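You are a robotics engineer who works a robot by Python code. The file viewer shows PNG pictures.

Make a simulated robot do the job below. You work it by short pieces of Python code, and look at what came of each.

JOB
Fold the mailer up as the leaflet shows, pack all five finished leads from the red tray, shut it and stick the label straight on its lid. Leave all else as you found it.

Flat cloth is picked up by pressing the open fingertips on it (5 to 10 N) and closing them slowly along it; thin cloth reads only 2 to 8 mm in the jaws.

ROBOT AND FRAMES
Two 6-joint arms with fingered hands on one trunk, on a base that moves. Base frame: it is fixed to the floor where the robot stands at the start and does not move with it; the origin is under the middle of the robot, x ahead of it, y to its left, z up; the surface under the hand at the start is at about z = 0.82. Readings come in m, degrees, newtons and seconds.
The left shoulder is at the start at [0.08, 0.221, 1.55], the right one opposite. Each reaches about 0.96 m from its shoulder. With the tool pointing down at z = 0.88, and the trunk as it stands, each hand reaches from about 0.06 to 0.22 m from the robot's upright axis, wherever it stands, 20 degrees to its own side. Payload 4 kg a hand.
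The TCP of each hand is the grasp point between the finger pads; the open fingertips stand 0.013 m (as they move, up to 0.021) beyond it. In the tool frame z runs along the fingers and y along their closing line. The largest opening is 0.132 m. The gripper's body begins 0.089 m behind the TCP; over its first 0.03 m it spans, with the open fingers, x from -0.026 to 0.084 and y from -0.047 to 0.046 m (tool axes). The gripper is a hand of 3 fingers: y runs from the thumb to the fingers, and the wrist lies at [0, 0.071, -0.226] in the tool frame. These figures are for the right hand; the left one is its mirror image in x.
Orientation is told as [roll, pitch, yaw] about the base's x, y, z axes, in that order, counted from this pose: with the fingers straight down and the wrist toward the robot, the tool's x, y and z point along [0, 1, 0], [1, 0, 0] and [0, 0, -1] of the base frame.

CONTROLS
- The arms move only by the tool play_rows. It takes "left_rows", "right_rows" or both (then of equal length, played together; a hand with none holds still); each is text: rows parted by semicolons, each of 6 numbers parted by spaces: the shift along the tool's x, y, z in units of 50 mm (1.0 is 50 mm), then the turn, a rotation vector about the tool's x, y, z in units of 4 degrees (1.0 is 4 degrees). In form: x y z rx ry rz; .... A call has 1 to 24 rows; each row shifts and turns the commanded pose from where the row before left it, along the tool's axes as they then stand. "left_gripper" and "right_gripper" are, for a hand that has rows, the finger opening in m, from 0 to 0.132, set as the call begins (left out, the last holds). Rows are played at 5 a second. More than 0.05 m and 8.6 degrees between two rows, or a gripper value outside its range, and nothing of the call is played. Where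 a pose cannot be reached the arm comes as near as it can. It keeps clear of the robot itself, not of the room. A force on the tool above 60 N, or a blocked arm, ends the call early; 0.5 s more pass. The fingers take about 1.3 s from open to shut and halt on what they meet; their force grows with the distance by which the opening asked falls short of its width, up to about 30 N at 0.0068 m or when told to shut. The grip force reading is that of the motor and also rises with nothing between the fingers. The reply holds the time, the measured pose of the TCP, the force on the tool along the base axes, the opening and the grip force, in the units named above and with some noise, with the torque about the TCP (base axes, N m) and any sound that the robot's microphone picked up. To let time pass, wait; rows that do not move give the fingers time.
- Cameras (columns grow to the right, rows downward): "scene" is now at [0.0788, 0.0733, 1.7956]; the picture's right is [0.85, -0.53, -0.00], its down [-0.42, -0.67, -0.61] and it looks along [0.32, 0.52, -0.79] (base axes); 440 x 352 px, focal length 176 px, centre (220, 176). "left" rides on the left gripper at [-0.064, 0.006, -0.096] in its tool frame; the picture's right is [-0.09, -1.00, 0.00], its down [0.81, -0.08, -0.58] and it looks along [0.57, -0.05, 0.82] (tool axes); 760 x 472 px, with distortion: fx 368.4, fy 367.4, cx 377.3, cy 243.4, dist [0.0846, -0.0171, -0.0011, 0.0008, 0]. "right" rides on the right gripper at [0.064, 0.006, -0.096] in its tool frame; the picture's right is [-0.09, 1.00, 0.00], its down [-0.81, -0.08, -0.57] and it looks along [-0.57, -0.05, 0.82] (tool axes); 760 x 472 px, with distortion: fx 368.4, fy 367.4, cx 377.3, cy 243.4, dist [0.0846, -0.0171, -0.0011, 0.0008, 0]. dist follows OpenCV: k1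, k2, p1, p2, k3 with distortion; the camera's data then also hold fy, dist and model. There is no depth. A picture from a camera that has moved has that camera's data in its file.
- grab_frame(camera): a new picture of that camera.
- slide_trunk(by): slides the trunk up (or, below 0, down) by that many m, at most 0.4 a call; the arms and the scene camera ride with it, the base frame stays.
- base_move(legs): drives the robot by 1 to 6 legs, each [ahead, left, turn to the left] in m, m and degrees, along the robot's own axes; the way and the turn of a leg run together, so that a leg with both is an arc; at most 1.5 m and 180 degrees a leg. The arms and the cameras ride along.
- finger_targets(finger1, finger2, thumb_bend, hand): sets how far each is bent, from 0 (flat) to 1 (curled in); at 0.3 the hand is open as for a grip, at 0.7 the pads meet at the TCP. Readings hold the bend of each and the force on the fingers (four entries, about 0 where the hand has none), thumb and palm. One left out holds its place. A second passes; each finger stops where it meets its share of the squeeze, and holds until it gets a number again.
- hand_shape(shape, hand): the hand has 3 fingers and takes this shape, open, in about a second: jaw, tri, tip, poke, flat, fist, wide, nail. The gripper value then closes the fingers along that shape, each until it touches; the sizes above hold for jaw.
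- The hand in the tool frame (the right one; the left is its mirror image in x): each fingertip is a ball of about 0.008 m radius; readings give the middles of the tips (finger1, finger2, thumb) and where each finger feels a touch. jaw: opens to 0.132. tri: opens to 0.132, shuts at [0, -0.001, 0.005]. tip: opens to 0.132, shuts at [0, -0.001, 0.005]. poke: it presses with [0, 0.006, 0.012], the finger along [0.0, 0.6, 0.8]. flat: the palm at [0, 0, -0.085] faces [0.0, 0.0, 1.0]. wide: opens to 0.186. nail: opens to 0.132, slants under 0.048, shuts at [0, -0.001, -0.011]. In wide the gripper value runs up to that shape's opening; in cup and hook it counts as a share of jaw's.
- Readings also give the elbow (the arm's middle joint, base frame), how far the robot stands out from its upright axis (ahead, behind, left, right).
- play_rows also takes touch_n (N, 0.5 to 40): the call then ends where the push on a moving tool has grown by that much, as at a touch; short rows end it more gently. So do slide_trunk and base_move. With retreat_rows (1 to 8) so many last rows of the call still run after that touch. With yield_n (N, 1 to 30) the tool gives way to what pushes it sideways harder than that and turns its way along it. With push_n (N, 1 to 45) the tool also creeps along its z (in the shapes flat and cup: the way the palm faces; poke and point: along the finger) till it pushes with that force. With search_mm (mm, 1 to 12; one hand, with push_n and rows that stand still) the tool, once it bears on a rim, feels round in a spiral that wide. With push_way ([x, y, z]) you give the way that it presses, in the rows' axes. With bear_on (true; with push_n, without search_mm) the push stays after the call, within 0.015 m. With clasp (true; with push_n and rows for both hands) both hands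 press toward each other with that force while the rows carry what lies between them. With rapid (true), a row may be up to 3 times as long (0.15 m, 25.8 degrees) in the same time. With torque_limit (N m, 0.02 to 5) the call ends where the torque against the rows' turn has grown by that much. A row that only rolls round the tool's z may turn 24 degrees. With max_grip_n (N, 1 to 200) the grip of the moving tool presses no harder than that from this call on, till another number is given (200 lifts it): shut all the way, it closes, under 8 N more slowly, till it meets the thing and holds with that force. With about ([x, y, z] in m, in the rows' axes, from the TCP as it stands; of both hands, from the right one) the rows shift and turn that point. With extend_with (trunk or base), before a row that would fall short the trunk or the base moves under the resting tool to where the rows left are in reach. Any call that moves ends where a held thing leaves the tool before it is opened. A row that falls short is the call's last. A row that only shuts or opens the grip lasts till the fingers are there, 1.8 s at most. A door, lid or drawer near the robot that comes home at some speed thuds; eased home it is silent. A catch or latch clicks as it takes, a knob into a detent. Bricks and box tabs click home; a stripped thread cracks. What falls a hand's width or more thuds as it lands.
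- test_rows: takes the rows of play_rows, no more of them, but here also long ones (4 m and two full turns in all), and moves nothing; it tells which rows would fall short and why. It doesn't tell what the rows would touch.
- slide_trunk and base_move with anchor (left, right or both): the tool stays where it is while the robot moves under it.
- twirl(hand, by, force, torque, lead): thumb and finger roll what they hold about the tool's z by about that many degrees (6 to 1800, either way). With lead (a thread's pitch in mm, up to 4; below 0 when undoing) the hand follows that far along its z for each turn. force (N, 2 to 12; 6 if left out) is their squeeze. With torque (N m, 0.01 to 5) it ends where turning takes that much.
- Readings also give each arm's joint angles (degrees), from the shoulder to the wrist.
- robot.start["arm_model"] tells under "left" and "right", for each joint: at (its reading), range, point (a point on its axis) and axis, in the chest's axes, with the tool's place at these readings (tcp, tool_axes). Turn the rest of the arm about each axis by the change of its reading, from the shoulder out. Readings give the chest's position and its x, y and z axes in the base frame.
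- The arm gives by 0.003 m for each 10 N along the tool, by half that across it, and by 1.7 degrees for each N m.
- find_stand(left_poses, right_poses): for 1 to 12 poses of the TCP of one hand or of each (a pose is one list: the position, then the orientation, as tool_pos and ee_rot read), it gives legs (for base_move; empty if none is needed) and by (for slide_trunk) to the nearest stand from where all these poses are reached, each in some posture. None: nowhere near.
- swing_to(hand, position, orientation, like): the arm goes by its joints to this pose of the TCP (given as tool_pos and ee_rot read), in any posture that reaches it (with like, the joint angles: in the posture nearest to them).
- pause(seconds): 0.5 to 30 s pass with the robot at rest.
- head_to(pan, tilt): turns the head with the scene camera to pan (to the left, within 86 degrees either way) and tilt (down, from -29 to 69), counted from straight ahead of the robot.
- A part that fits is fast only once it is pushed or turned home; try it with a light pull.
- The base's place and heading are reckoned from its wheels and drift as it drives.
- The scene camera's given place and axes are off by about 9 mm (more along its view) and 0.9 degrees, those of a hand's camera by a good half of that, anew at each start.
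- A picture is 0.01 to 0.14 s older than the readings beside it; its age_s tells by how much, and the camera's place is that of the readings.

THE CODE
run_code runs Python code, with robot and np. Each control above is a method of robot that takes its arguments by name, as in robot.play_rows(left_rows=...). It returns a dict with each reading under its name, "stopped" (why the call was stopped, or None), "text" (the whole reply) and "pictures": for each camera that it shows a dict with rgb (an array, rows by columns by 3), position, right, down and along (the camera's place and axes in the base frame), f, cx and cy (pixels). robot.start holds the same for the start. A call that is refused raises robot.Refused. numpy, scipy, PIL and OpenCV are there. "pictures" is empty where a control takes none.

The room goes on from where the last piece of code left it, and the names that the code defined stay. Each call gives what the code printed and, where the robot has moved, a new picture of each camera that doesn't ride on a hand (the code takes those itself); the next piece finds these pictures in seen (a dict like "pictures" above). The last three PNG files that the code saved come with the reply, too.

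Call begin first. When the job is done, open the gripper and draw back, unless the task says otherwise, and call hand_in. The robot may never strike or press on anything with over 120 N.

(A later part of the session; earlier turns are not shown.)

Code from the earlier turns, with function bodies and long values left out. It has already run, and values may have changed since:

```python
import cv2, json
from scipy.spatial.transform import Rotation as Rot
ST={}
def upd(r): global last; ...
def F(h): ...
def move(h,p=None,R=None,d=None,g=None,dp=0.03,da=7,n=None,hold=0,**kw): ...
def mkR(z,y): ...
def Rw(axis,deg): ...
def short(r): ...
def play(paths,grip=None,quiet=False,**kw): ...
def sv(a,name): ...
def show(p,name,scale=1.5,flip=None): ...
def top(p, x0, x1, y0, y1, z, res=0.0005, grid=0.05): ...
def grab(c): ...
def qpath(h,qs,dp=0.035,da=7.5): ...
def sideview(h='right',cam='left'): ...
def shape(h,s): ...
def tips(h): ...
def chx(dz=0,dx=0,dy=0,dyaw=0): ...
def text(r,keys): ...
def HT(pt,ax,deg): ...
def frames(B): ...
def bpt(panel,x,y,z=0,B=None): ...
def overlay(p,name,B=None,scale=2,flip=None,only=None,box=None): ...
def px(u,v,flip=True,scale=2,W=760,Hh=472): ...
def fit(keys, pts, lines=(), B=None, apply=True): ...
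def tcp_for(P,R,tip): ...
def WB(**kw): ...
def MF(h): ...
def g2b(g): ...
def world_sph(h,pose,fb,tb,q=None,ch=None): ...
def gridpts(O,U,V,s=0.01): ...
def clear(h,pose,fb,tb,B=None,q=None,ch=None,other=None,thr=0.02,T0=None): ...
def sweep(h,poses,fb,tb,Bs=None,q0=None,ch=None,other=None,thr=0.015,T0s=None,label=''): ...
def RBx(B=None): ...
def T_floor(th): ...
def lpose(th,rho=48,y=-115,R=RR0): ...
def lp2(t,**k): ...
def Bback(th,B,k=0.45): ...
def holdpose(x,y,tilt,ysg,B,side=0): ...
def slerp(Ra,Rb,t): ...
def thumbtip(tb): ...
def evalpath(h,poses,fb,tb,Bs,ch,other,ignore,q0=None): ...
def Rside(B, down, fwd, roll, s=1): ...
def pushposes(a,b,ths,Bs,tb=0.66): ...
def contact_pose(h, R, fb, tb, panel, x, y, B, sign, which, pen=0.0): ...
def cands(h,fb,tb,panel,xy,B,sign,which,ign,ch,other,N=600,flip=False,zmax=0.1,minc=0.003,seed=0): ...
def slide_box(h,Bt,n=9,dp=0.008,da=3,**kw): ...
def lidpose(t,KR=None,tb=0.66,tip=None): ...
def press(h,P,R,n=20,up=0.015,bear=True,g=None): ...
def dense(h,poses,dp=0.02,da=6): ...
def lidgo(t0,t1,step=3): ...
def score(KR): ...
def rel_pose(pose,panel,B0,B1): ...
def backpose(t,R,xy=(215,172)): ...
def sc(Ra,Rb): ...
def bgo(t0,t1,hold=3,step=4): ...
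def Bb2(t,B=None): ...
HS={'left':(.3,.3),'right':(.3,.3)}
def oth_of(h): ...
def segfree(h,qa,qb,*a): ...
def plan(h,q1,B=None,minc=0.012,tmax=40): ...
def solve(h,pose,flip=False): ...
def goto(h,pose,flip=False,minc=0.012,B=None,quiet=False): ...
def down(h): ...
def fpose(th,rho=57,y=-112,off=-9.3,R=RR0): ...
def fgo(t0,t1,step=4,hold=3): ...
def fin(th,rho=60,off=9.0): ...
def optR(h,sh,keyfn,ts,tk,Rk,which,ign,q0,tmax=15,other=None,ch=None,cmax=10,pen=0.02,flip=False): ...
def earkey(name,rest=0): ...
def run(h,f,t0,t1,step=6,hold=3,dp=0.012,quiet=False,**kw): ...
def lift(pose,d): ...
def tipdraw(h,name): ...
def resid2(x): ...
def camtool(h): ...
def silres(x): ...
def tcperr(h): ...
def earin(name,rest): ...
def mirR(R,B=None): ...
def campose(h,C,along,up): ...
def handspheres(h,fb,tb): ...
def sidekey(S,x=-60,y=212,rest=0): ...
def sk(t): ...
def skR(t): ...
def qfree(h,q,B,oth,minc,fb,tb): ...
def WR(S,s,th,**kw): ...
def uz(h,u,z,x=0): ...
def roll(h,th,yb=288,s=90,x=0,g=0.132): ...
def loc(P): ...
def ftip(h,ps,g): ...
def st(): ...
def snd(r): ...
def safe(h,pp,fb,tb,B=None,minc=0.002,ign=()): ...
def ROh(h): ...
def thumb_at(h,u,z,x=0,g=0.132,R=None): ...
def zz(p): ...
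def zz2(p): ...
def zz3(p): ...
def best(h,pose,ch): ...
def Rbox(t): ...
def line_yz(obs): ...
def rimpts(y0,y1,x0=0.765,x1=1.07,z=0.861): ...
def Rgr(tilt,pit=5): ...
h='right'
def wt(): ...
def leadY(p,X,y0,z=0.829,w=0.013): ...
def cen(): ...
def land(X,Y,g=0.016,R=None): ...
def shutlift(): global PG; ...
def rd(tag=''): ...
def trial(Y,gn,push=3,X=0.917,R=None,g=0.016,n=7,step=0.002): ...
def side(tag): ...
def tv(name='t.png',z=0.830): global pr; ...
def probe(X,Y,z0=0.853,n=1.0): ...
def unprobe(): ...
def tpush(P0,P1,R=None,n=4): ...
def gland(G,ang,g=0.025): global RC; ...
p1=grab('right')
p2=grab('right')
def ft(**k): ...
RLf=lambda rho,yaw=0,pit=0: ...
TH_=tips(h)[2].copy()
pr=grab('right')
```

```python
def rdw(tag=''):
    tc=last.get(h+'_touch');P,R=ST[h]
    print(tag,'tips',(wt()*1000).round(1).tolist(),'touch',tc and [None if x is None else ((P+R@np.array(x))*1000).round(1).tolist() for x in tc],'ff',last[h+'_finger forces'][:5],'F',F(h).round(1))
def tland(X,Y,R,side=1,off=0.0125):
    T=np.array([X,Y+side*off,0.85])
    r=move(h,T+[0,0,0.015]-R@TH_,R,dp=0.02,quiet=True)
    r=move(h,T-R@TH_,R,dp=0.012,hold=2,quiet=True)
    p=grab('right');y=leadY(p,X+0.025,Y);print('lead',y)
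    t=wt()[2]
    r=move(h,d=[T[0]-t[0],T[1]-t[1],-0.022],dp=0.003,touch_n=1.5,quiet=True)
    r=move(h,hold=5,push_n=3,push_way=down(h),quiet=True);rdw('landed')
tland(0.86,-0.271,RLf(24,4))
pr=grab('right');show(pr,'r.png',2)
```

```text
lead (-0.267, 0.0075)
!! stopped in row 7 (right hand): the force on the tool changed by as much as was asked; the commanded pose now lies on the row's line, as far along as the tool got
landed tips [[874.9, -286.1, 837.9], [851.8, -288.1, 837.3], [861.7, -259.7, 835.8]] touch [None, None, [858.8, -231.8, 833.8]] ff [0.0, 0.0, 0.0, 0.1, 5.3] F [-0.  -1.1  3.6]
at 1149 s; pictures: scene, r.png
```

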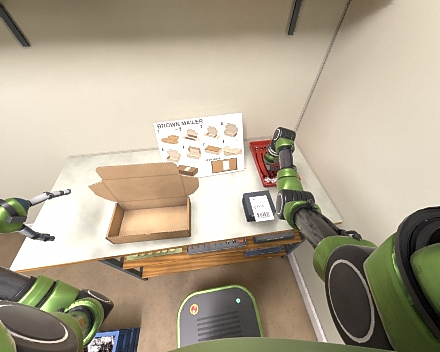

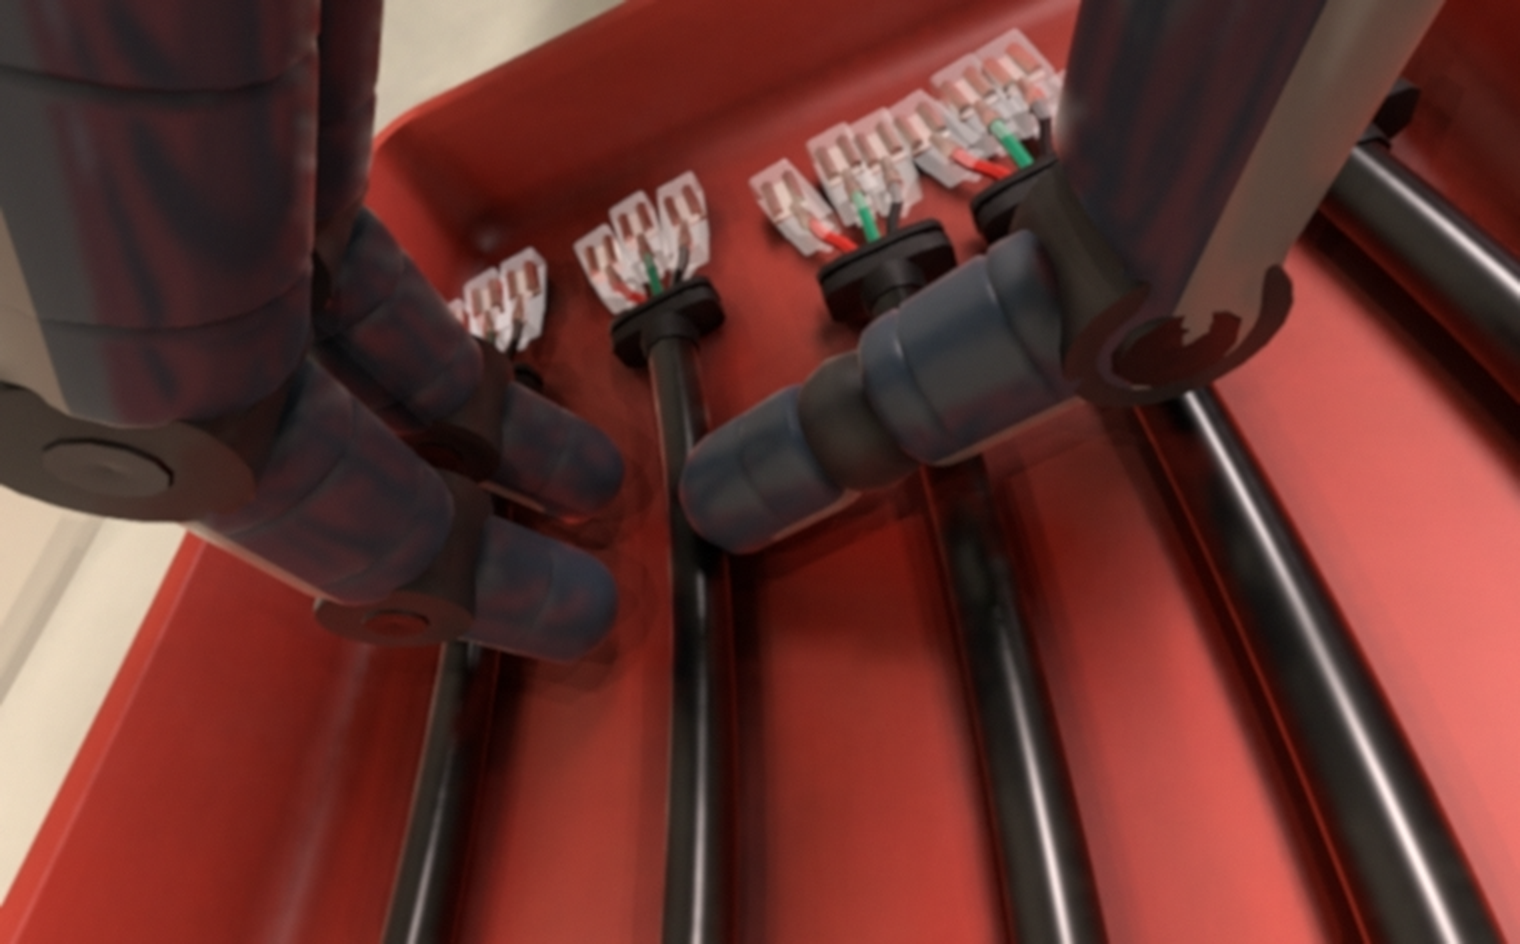

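```python
for i in range(2):
    r=move(h,d=[0,-0.003,0],n=2,hold=4,push_n=3,push_way=down(h),quiet=True);rdw(i)
r=move(h,hold=1,max_grip_n=5,quiet=True);rdw('x')
ft(finger1=0.66,finger2=0.66);rdw('shut');print(last['right_gripper_force'],last['right_bend'])
pr=grab('right');show(pr,'r.png',2)
```

```text
0 tips [[873.7, -288.9, 833.9], [850.6, -290.9, 833.4], [859.7, -264.5, 833.4]] touch [None, None, [857.4, -232.7, 831.9]] ff [0.1, 0.0, 0.0, 0.0, 2.6] F [0.2 0.1 2.2]
1 tips [[873.3, -292.5, 834.0], [850.1, -294.5, 833.5], [860.1, -269.7, 835.3]] touch [None, None, [856.6, -232.7, 834.7]] ff [0.1, 0.2, 0.0, 0.0, 2.4] F [-0.9  0.2  2.1]
x tips [[873.6, -290.9, 831.9], [849.2, -293.3, 832.2], [860.5, -268.2, 833.2]] touch [None, None, [857.6, -231.6, 831.4]] ff [0.0, 0.0, 0.1, 0.0, 1.5] F [ 0.1 -0.   1.3]
shut tips [[874.2, -291.4, 832.7], [851.2, -292.1, 832.4], [861.1, -268.3, 835.3]] touch [None, [849.4, -295.7, 824.9], None] ff [0.1, 4.5, 0.0, 0.1, 0.0] F [0.1 0.4 3.9]
2.0 [0.56, 0.55, 0.8]
at 1155 s; pictures: scene, r.png
```

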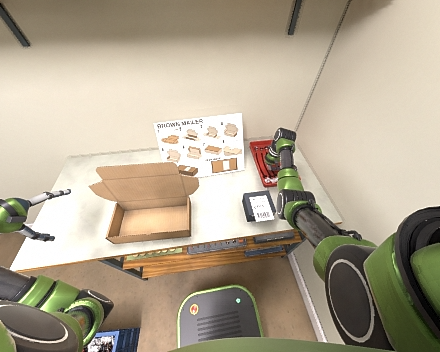

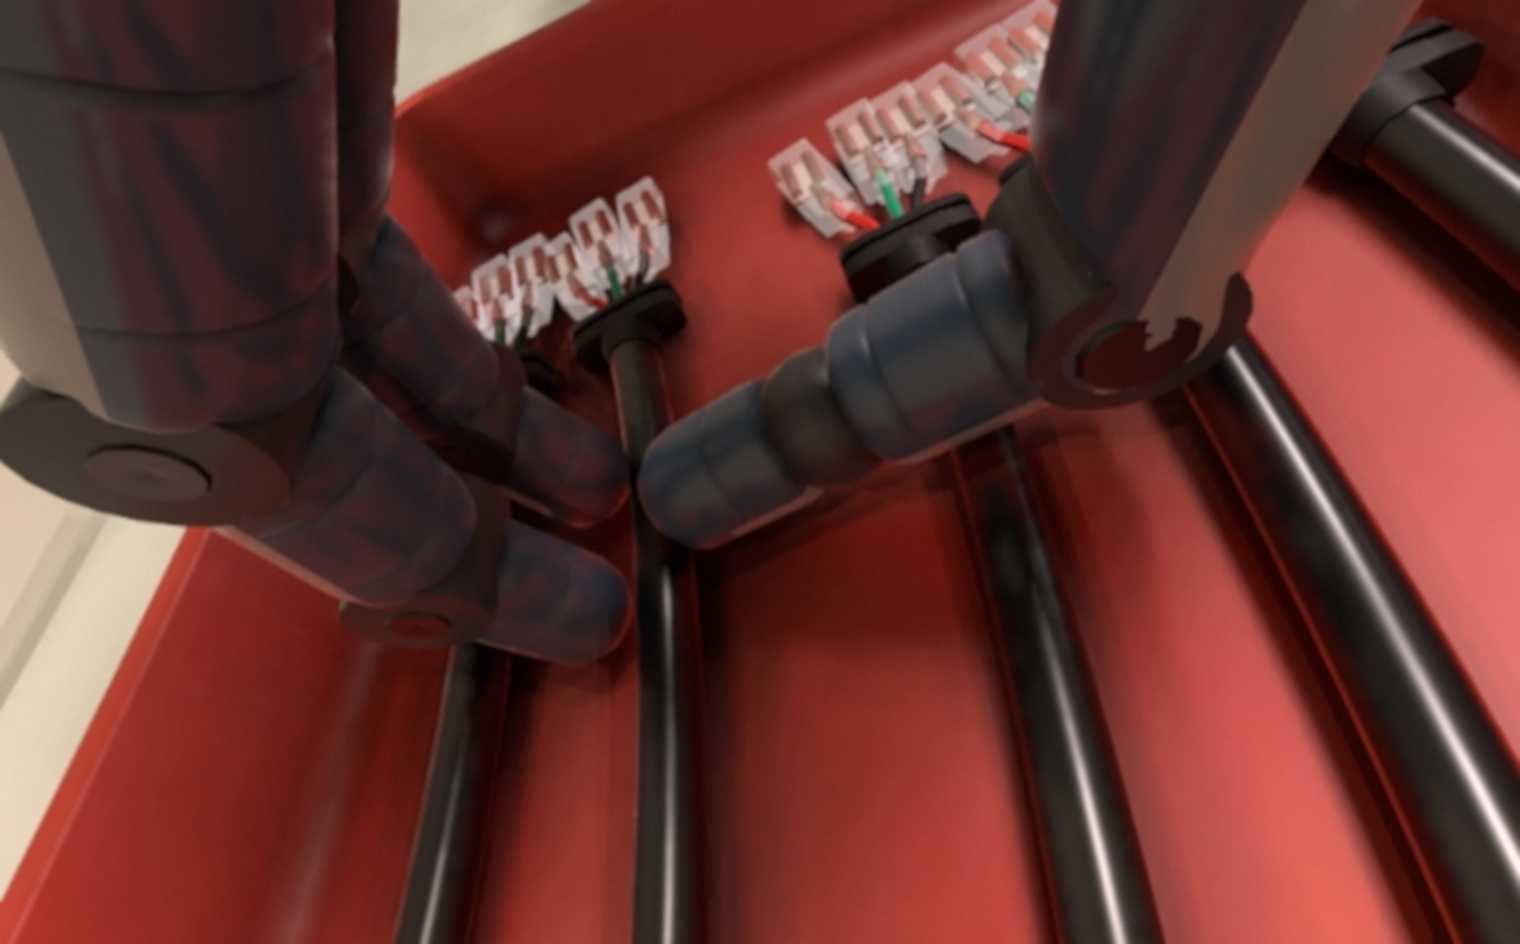

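```python
ft(thumb_bend=0.92);rdw('shut');print(last['right_gripper_force'],last['right_bend'])
for i in range(6):
    r=move(h,d=[0,0,0.0025],n=1,quiet=True);rdw(i)
    if r['stopped'] or 'right_touch' not in last: break
pr=grab('right');show(pr,'r.png',2)
```

```text
shut tips [[874.2, -291.4, 832.7], [851.2, -292.1, 832.4], [860.5, -271.8, 847.9]] touch [[872.2, -295.0, 823.7], [850.1, -297.1, 824.3], None] ff [1.0, 3.3, 0.0, 0.1, 0.1] F [-0.3  0.3  4.9]
2.0 [0.56, 0.55, 0.9]
!! stopped in row 1 (right hand): the held thing left the tool; the commanded pose is now the measured one
0 tips [[874.0, -291.1, 833.1], [851.6, -293.3, 833.9], [860.8, -273.1, 849.9]] touch None ff [0.0, 0.0, 0.0, 0.0, 0.0] F [0.2 0.6 0.8]
at 1157 s; pictures: scene, r.png
```

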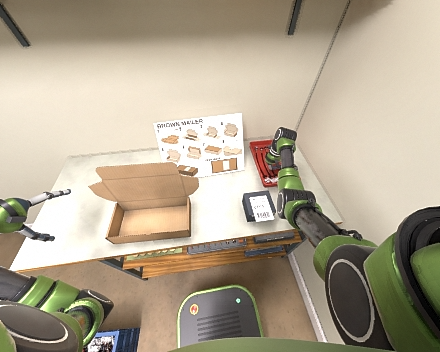

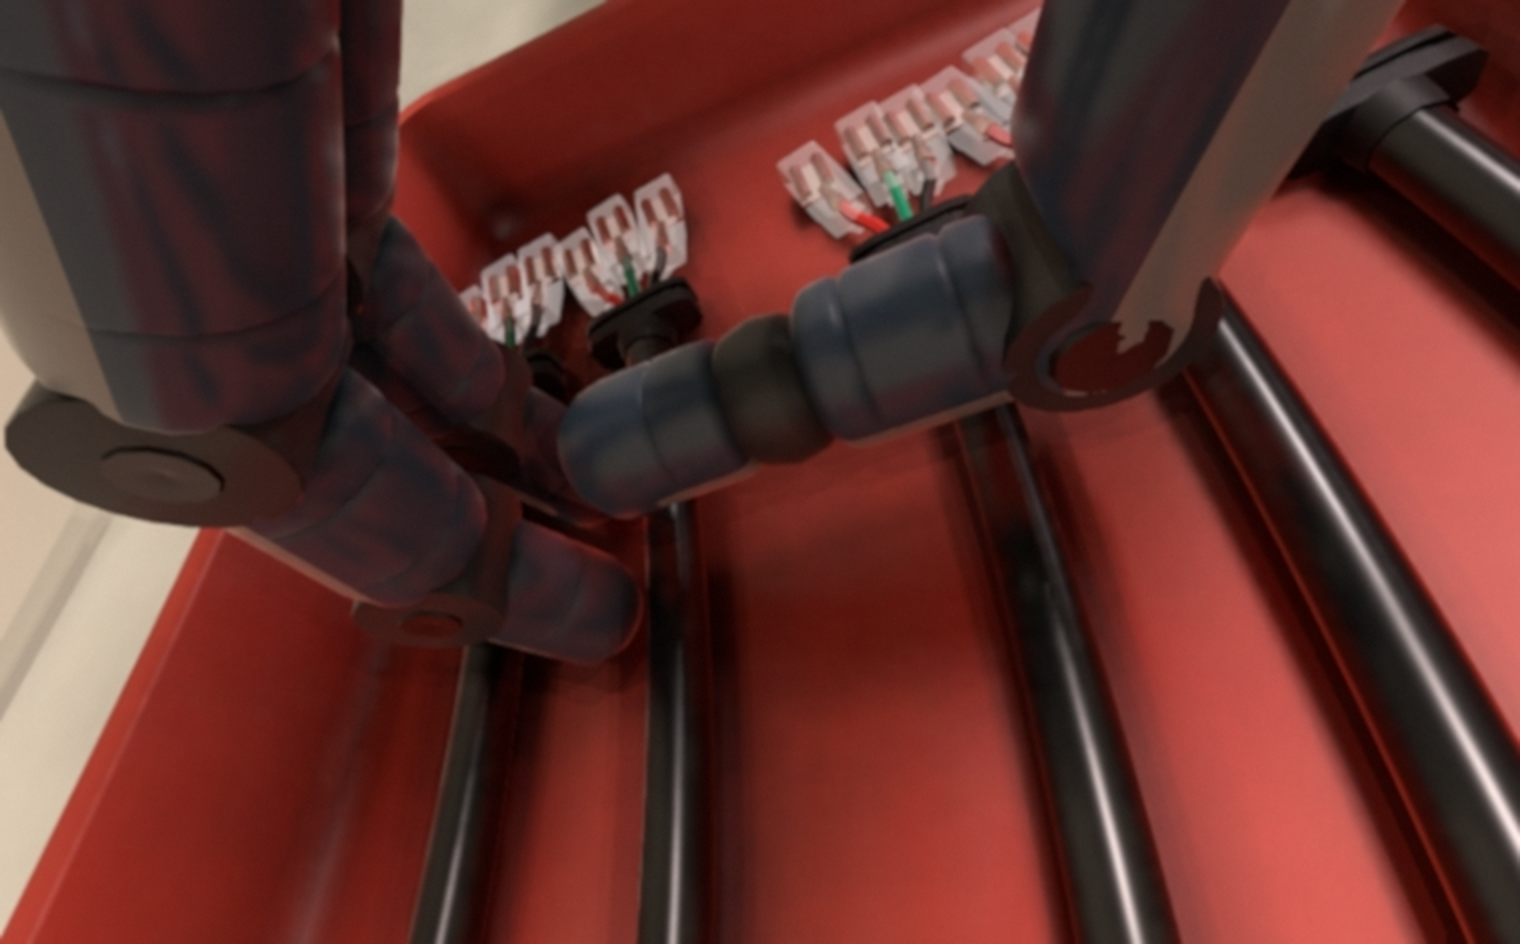

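```python
r=move(h,d=[0,0,0.02],dp=0.01,quiet=True)
VIEWL=(np.array([0.85,-0.25,0.90]),RLf(14,0,10))
print(best(h,VIEWL,None))
r=move(h,*VIEWL,dp=0.02,quiet=True);r=move(h,g=0.132,hold=4,quiet=True,max_grip_n=200)
def tvn(name='t.png',z=0.831,circ=()):
    global pr
    pr=grab('right');a=top(pr,0.765,0.90,-0.35,-0.15,z,res=0.00015,grid=0.01)
    for t in circ: cv2.circle(a,(int((-0.15-t[1])/0.00015),int((0.90-t[0])/0.00015)),int(0.0078/0.00015),(0,255,255),1)
    sv(a,name)
tvn()
```

```text
(array([  20.7218,   36.4384,   75.0603,   29.3356, -110.5388,   75.8644]), 4.461157287282973)
at 1162 s; pictures: scene, t.png
```

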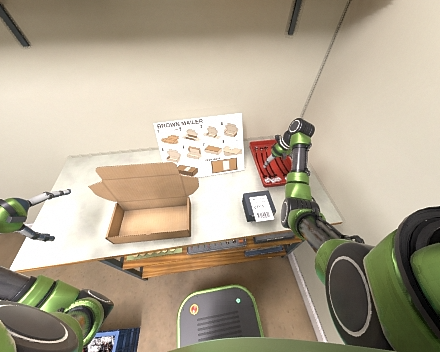

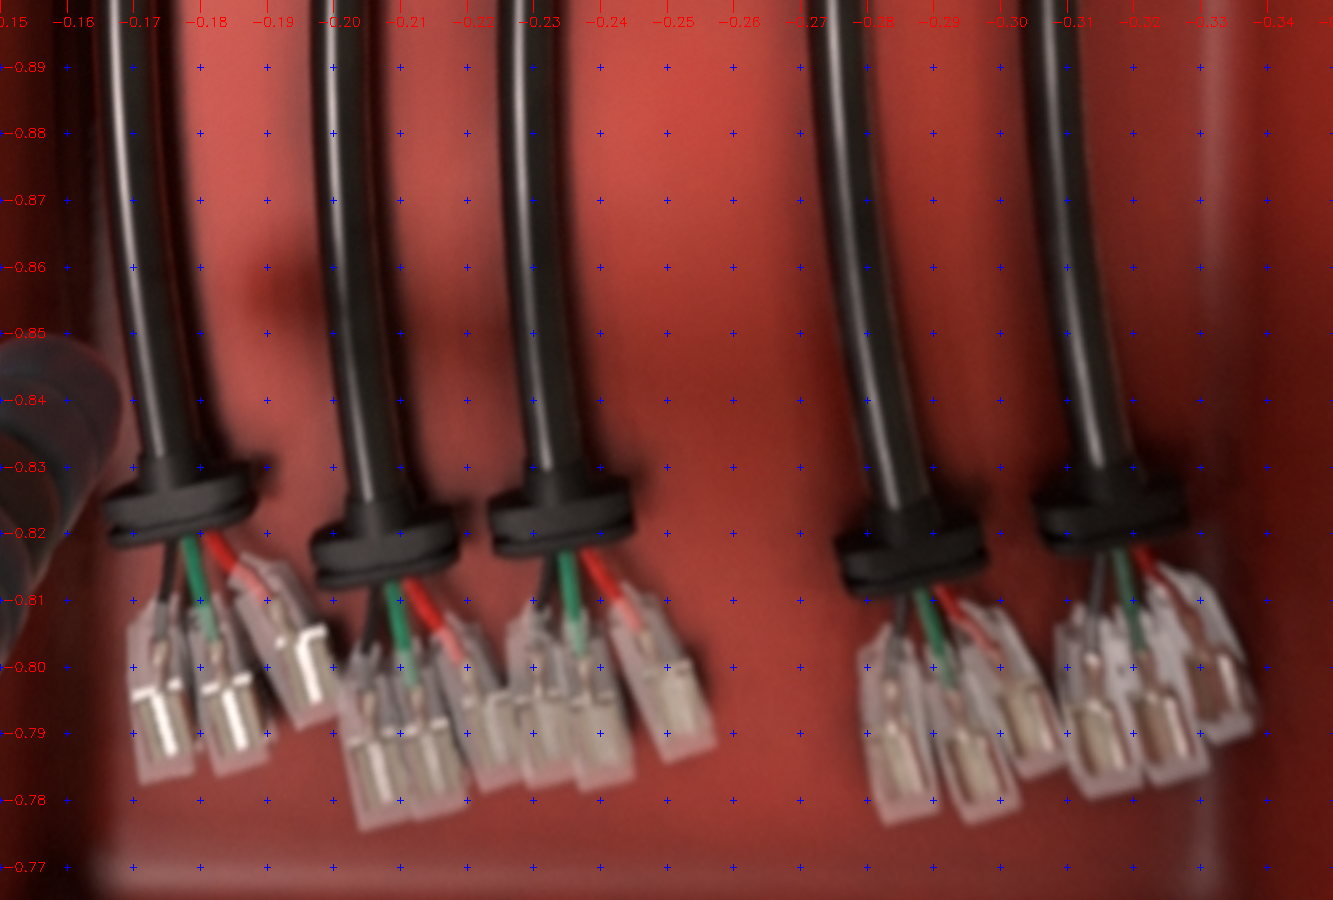

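```python
def lowshape():
    global TH_
    ft(finger1=0.545,finger2=0.545,thumb_bend=0.74);ft(thumb_bend=0.81);TH_=tips(h)[2].copy();print(tips(h)[:,1:].tolist())
def tland(X,Y,R,side=1,off=0.012):
    T=np.array([X,Y,0.85])+Rw([0,0,1],np.degrees(np.arctan2(R[1,1],R[0,1]))+90*side)@np.array([0,side*off,0])
    r=move(h,T+[0,0,0.015]-R@TH_,R,dp=0.02,quiet=True)
    r=move(h,T-[0,0,0.005]-R@TH_,R,dp=0.012,hold=2,quiet=True)
    t=wt()[2]
    r=move(h,d=[T[0]-t[0],T[1]-t[1],-0.016],dp=0.0015,touch_n=1.0,quiet=True)
    r=move(h,hold=4,push_n=1,push_way=down(h),quiet=True);rdw('landed')
lowshape()
tland(0.862,-0.2785,RLf(23.5,7))
pr=grab('right');show(pr,'r.png',2)
```

```text
[[0.0352, 0.0065], [0.0336, 0.0053], [0.0065, -0.0037]]
!! stopped in row 11 (right hand): the force on the tool changed by as much as was asked; the commanded pose now lies on the row's line, as far along as the tool got
landed tips [[877.5, -294.1, 833.2], [852.9, -296.4, 834.6], [862.3, -265.3, 833.8]] touch [None, None, [857.6, -231.0, 832.3]] ff [0.0, 0.1, 0.0, 0.0, 2.8] F [-0.3 -1.4  2.8]
at 1171 s; pictures: scene, r.png
```

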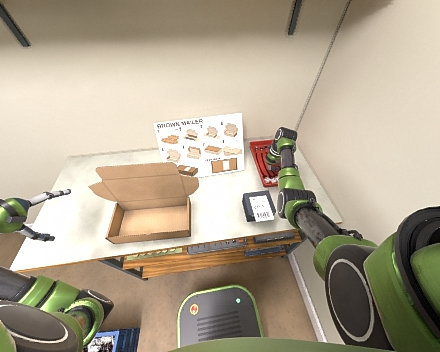

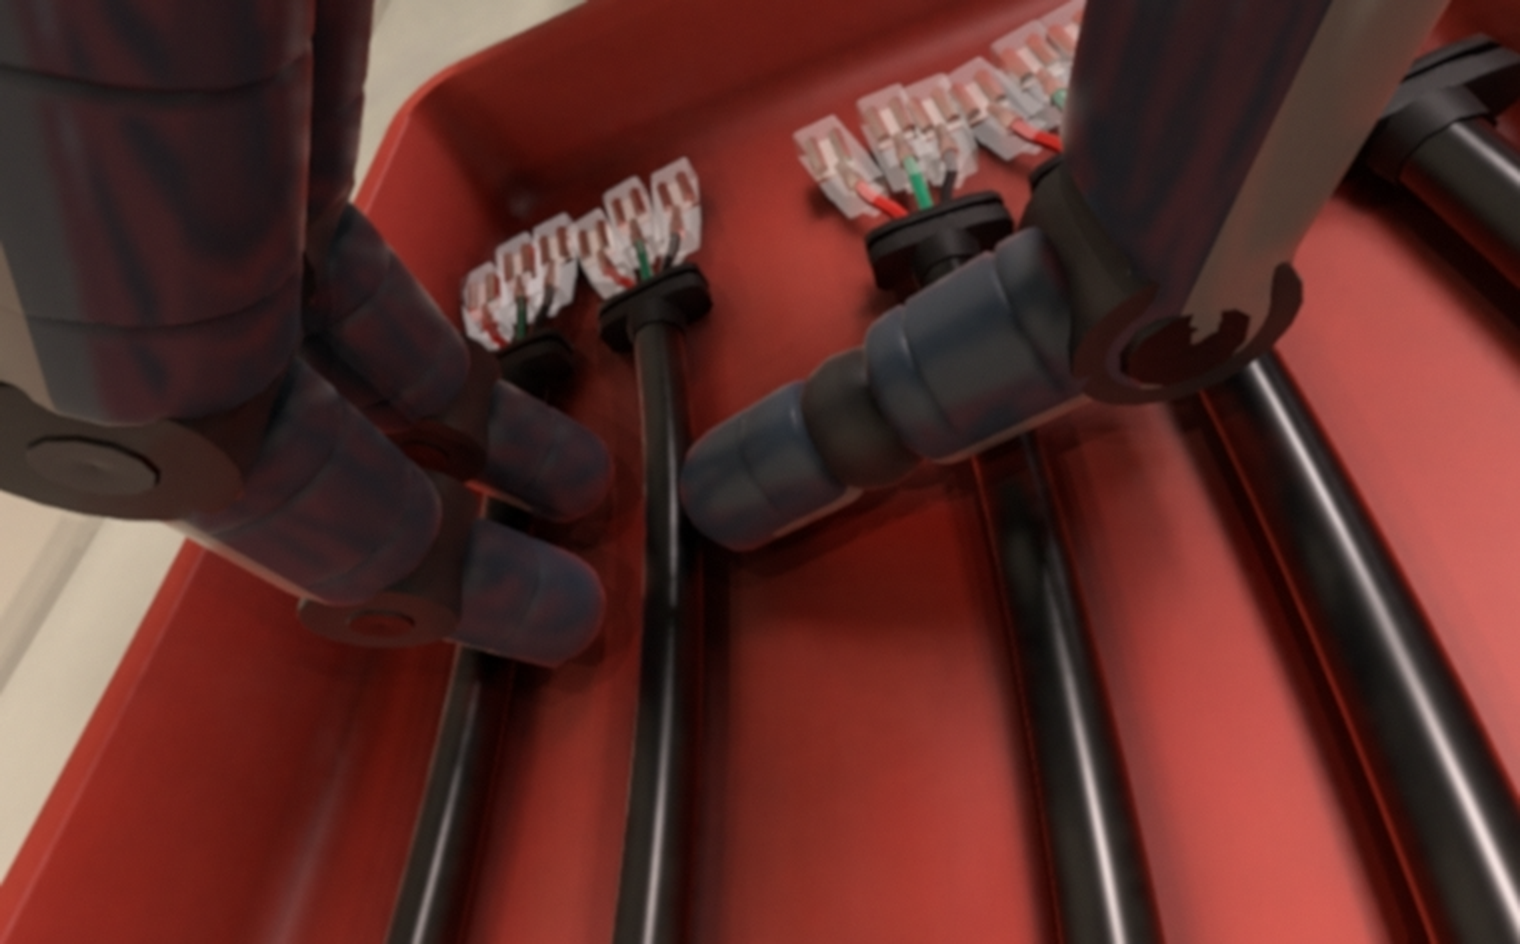

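```python
r=move(h,d=[0,0,0.0015],n=1,hold=1,quiet=True,max_grip_n=5);rdw('up')
ft(finger1=0.66,finger2=0.66);rdw('shut');print(last['right_gripper_force'],last['right_bend'],tips(h)[:,1:].tolist())
```

```text
up tips [[877.7, -293.5, 833.2], [853.1, -295.8, 834.6], [862.1, -266.2, 833.2]] touch None ff [0.0, 0.0, 0.0, 0.0, 0.0] F [-0.2  1.2 -0.5]
shut tips [[875.4, -288.3, 832.9], [852.2, -290.4, 832.9], [861.6, -266.5, 835.2]] touch [[875.1, -291.4, 824.6], [852.1, -291.6, 826.6], None] ff [1.1, 0.8, 0.1, 0.1, 0.1] F [ 0.2 -0.3  2.6]
1.2 [0.58, 0.58, 0.81] [[0.0274, 0.0067], [0.0268, 0.0064], [0.007, -0.0047]]
at 1173 s; pictures: scene
```

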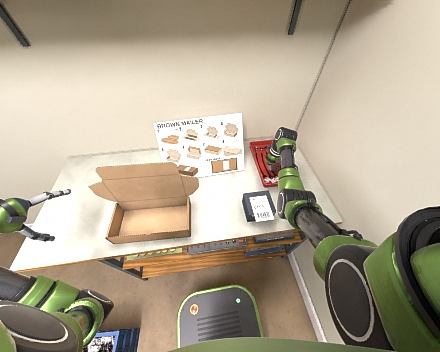

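```python
def rollmore(deg,dz=0,dy=0):
    P,R=ST[h];t=tips(h)[2];T=P+R@t;R2_=Rot.from_rotvec(R[:,0]*np.radians(deg)).as_matrix()@R
    return move(h,T+[0,dy,dz]-R2_@t,R2_,n=2,hold=1,quiet=True)
print(ST[h][1][:,2])
rollmore(-3,dy=-0.002);print(ST[h][1][:,2]);rdw('rolled')
ft(finger1=0.66,finger2=0.66);rdw('shut');print(last['right_gripper_force'],last['right_bend'],tips(h)[:,1:].tolist())
```

```text
[ 0.0491 -0.3973 -0.9164]
[ 0.0507 -0.4402 -0.8965]
rolled tips [[876.5, -288.2, 832.9], [851.4, -289.7, 832.0], [861.7, -266.8, 833.7]] touch [[874.7, -279.7, 830.0], [852.3, -283.3, 829.7], [856.8, -231.8, 833.1]] ff [0.5, 0.5, 0.0, 0.0, 4.7] F [0. 0. 5.]
shut tips [[876.4, -286.2, 832.3], [852.3, -289.0, 832.0], [861.8, -267.9, 834.1]] touch [[875.4, -280.1, 830.0], [852.1, -287.2, 827.3], [861.8, -273.7, 831.5]] ff [2.0, 2.6, 0.1, 0.0, 4.3] F [-0.7 -0.   4.7]
4.9 [0.6, 0.6, 0.8] [[0.0239, 0.0065], [0.0236, 0.0068], [0.0069, -0.0039]]
at 1175 s; pictures: scene
```

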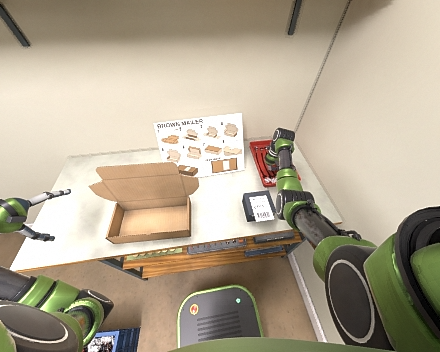

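```python
for i in range(7):
    r=move(h,d=[0,0,0.003],n=1,quiet=True);rdw(i)
    if r['stopped'] or 'right_touch' not in last: break
pr=grab('right');show(pr,'r.png',2)
```

```text
0 tips [[876.1, -285.4, 833.0], [851.9, -288.1, 832.6], [861.2, -266.3, 834.1]] touch [[874.4, -280.5, 831.2], [850.8, -283.1, 830.6], [862.5, -273.8, 830.6]] ff [1.4, 1.3, 0.1, 0.0, 2.6] F [-0.3 -0.  -0.4]
1 tips [[877.2, -285.9, 837.5], [853.0, -288.7, 837.1], [862.9, -267.6, 838.6]] touch [[875.6, -279.9, 833.9], [852.1, -282.9, 833.0], [861.7, -273.8, 834.2]] ff [1.2, 1.1, 0.0, 0.0, 2.3] F [-0.2 -0.3  0.2]
2 tips [[874.4, -286.0, 838.5], [850.1, -289.2, 837.9], [860.0, -268.1, 839.4]] touch [[872.5, -281.2, 835.0], [849.9, -283.3, 833.7], [860.7, -273.7, 835.4]] ff [1.0, 1.0, 0.0, 0.0, 2.3] F [ 0.4 -0.1  0.3]
3 tips [[874.7, -286.4, 842.2], [850.8, -289.4, 841.4], [860.6, -268.3, 842.9]] touch [[872.5, -281.1, 838.3], [849.7, -283.9, 838.5], [862.4, -274.2, 838.4]] ff [1.0, 1.0, 0.0, 0.1, 2.2] F [-0.2  0.6  0.5]
4 tips [[875.3, -285.5, 845.8], [851.4, -288.5, 845.0], [861.3, -267.5, 846.5]] touch [[873.9, -278.9, 841.5], [850.9, -282.8, 842.3], [863.4, -274.1, 842.2]] ff [1.0, 1.0, 0.0, 0.0, 2.2] F [-0.1  0.5 -0.1]
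5 tips [[876.6, -285.9, 848.5], [852.7, -288.9, 847.7], [862.5, -267.8, 849.2]] touch [[874.7, -278.7, 843.4], [852.2, -282.8, 844.8], [863.8, -273.5, 843.2]] ff [0.9, 1.1, 0.0, 0.1, 2.0] F [ 0.3  0.4 -0.8]
6 tips [[875.8, -286.9, 851.6], [851.8, -289.9, 850.8], [861.7, -268.8, 852.3]] touch [[874.1, -280.6, 846.0], [850.7, -284.7, 848.2], [862.6, -274.8, 846.5]] ff [0.8, 0.9, 0.1, 0.0, 2.0] F [-0.5 -0.3  0.2]
at 1179 s; pictures: scene, r.png
```

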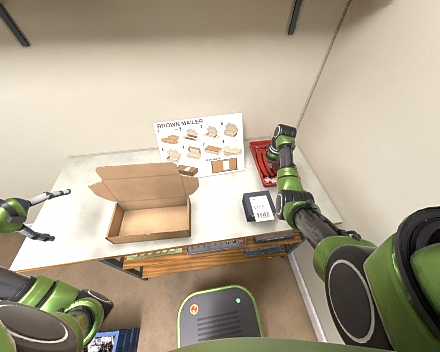

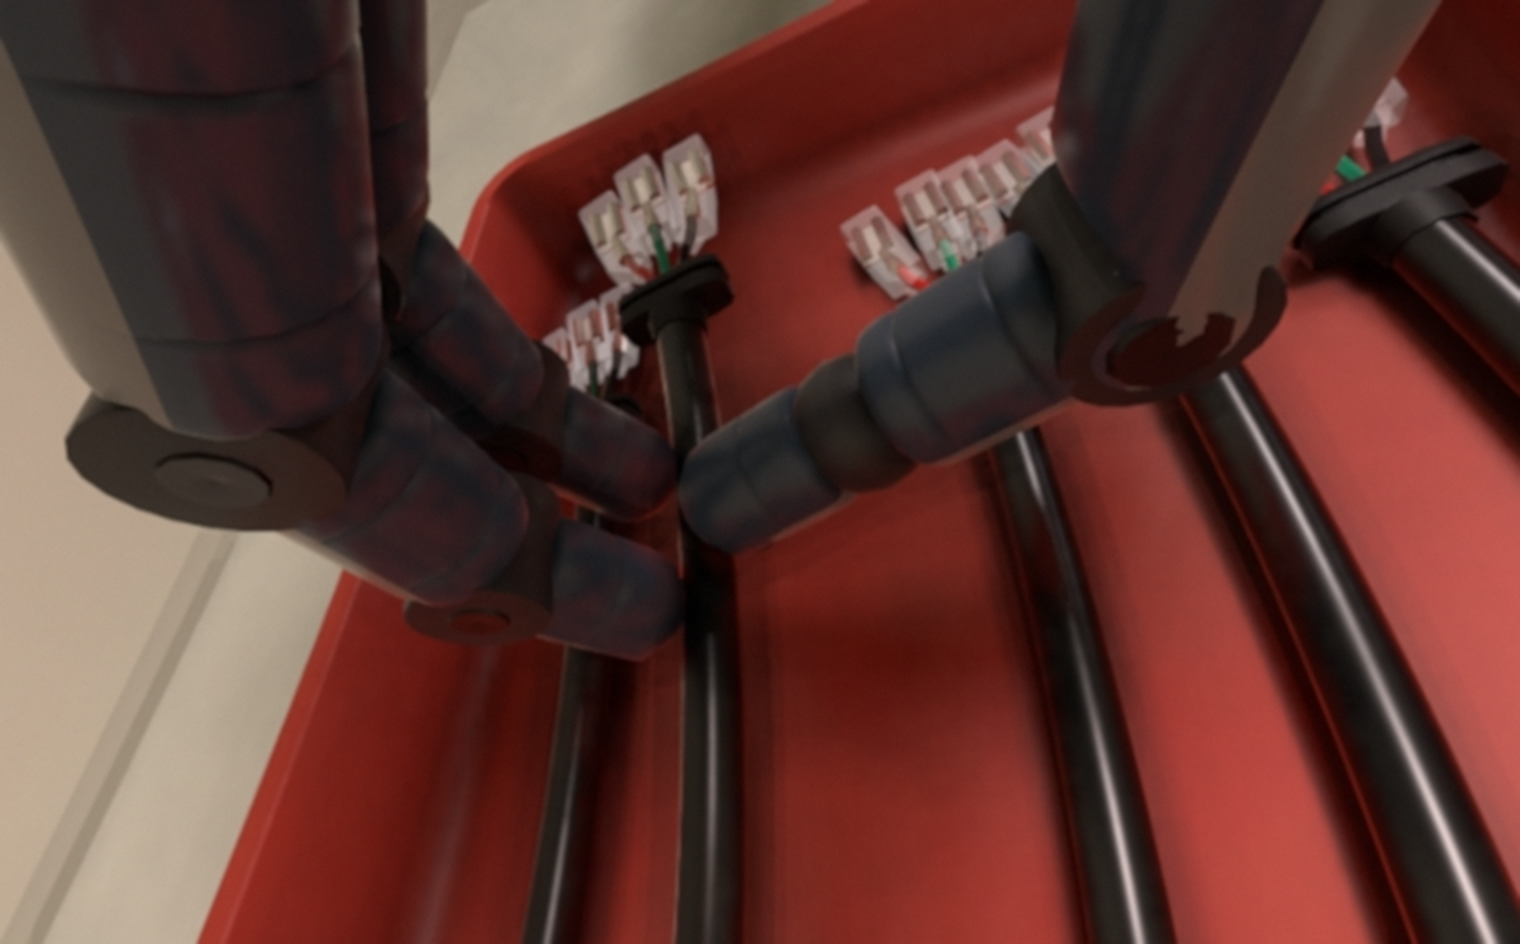

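```python
P,R=ST[h]
pp=[(P+np.array(d),R) for d in ([0,0,0.006],[0,0,0.013],[-0.008,0.001,0.014],[-0.018,0.002,0.014],[-0.028,0.003,0.013],[-0.028,0.003,0.008])]
r=play({h:pp});rdw('rim')
pr=grab('right');show(pr,'r.png',2)
```

```text
right p [ 0.8327 -0.2602  0.8555] rpy [ -0.2 -26.4 -83.1] F [ 1.  -0.1 -1.5] gap 0.0059 gf 1.2 ff [0.6, 0.6, 0.1, 0.1, 1.2, 0.0] q [16.7, 35.2, 0.0, 70.0, 13.3, -110.0, 71.1]
rim tips [[847.3, -279.3, 860.9], [822.9, -285.7, 858.5], [833.5, -264.5, 861.4]] touch [[845.8, -276.4, 854.5], [822.5, -279.1, 856.7], [829.7, -271.2, 852.7]] ff [0.6, 0.6, 0.1, 0.1, 1.2] F [ 1.  -0.1 -1.5]
at 1181 s; pictures: scene, r.png
```

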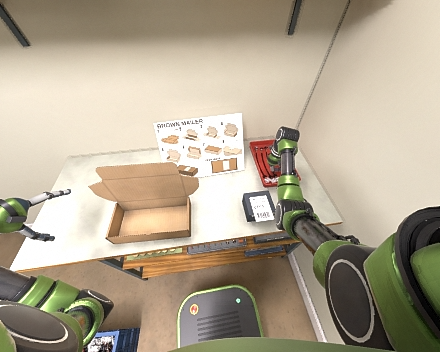

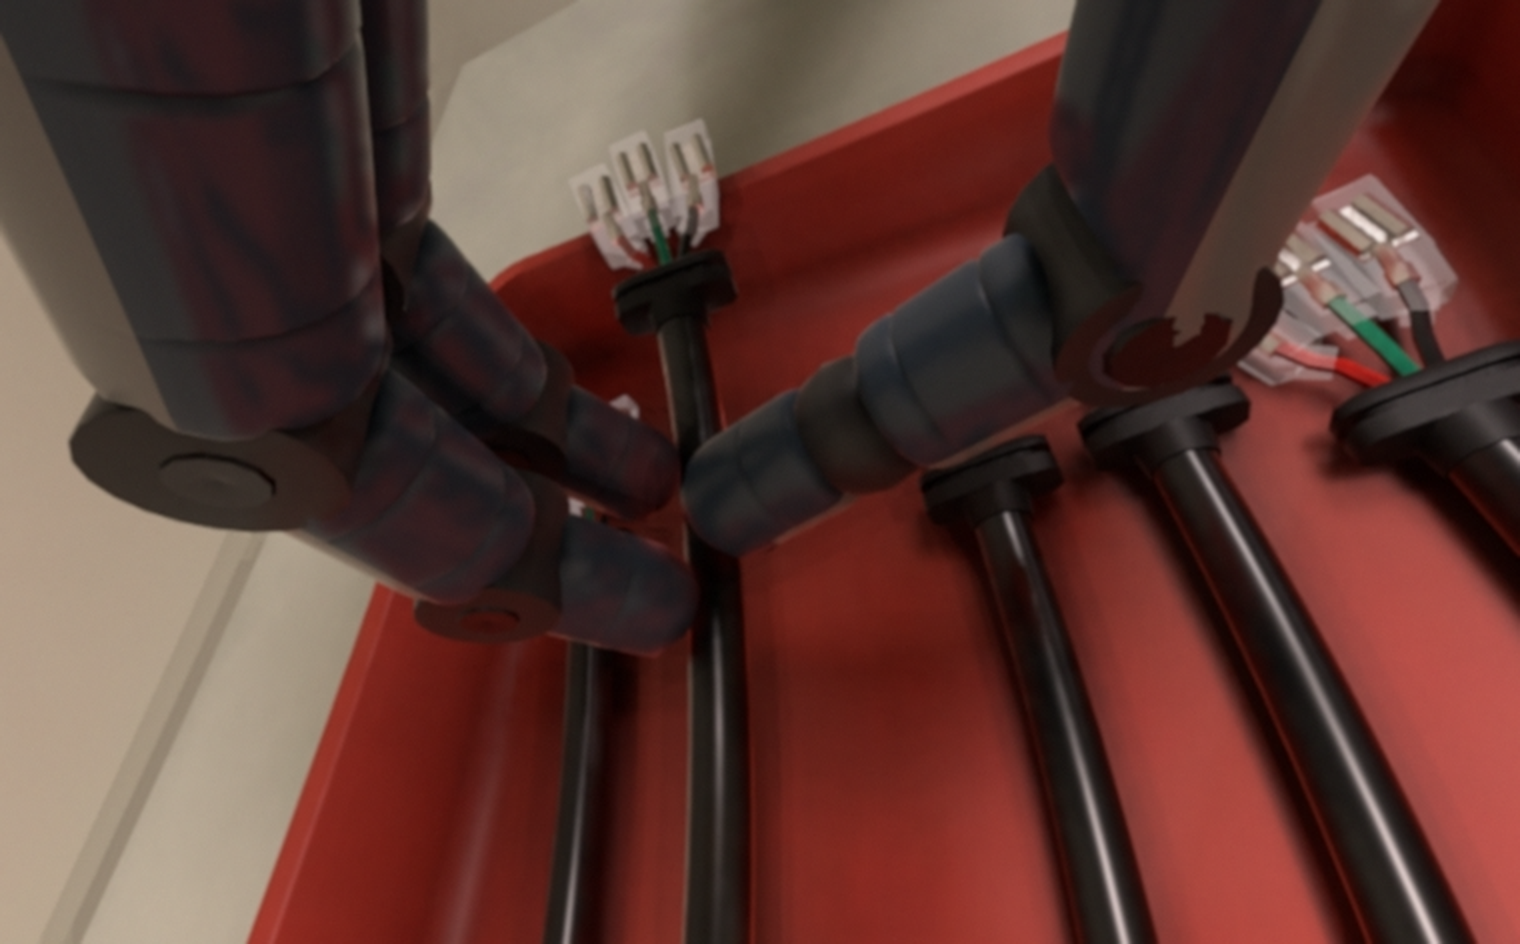

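```python
r=move(h,d=[0,0,-0.002],n=1,quiet=True)
ft(finger1=0.52,finger2=0.52);rdw('open')
P,R=ST[h]
r=play({h:[(P+[0,0.004,0.001],R),(P+[0.005,0.005,0.012],R),(P+[0.02,0.005,0.03],Rw([0,1,0],-5)@R)]},quiet=True)
r=move(h,VIEWL[0]+[0.02,0,0.03],Rw([0,1,0],-6)@VIEWL[1],quiet=True);r=move(h,g=0.132,hold=4,quiet=True,max_grip_n=200)
pr=grab('right');show(pr,'r.png',2);pD=pr
```

```text
open tips [[849.3, -290.9, 862.9], [825.6, -294.1, 862.0], [833.9, -264.2, 859.2]] touch None ff [0.0, 0.1, 0.1, 0.0, 0.0] F [-0.1  1.   1.6]
at 1186 s; pictures: scene, r.png
```

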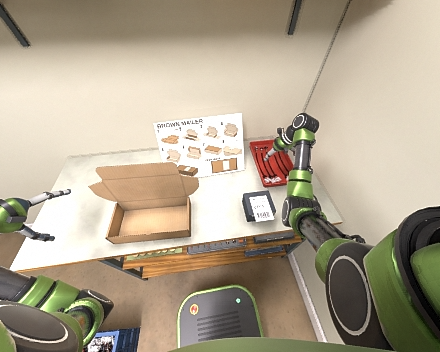

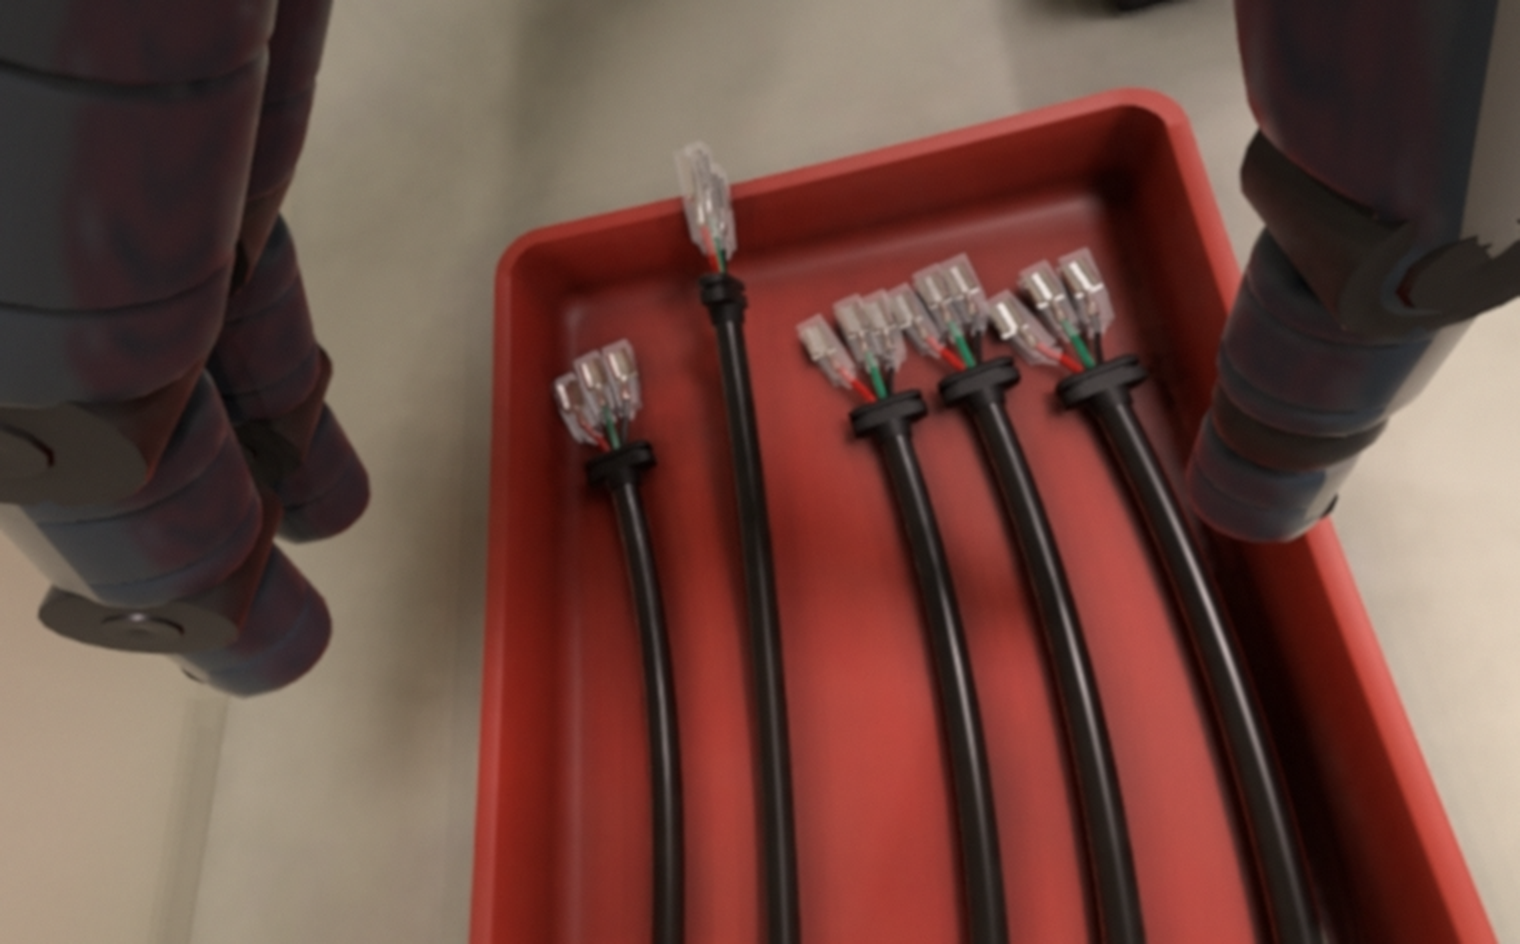

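```python
r=move(h,g=0.03,hold=3,quiet=True);HS['right']=(g2b(0.03),)*2
goto(h,(np.array([0.80,-0.235,0.96]),Rgr(0,5)),quiet=True)
r=move(h,g=0.132,hold=4,quiet=True)
pE=grab('right');show(pE,'r.png',2)
r=move(h,[0.81,-0.30,0.96],Rgr(-10,5),hold=2,quiet=True)
pF=grab('right');show(pF,'r2.png',2)
```

```text
right n 30 min [ 0.8031 -0.2663  0.9313] max [ 0.9313 -0.2149  0.9723]
at 1200 s; pictures: scene, r.png, r2.png
```

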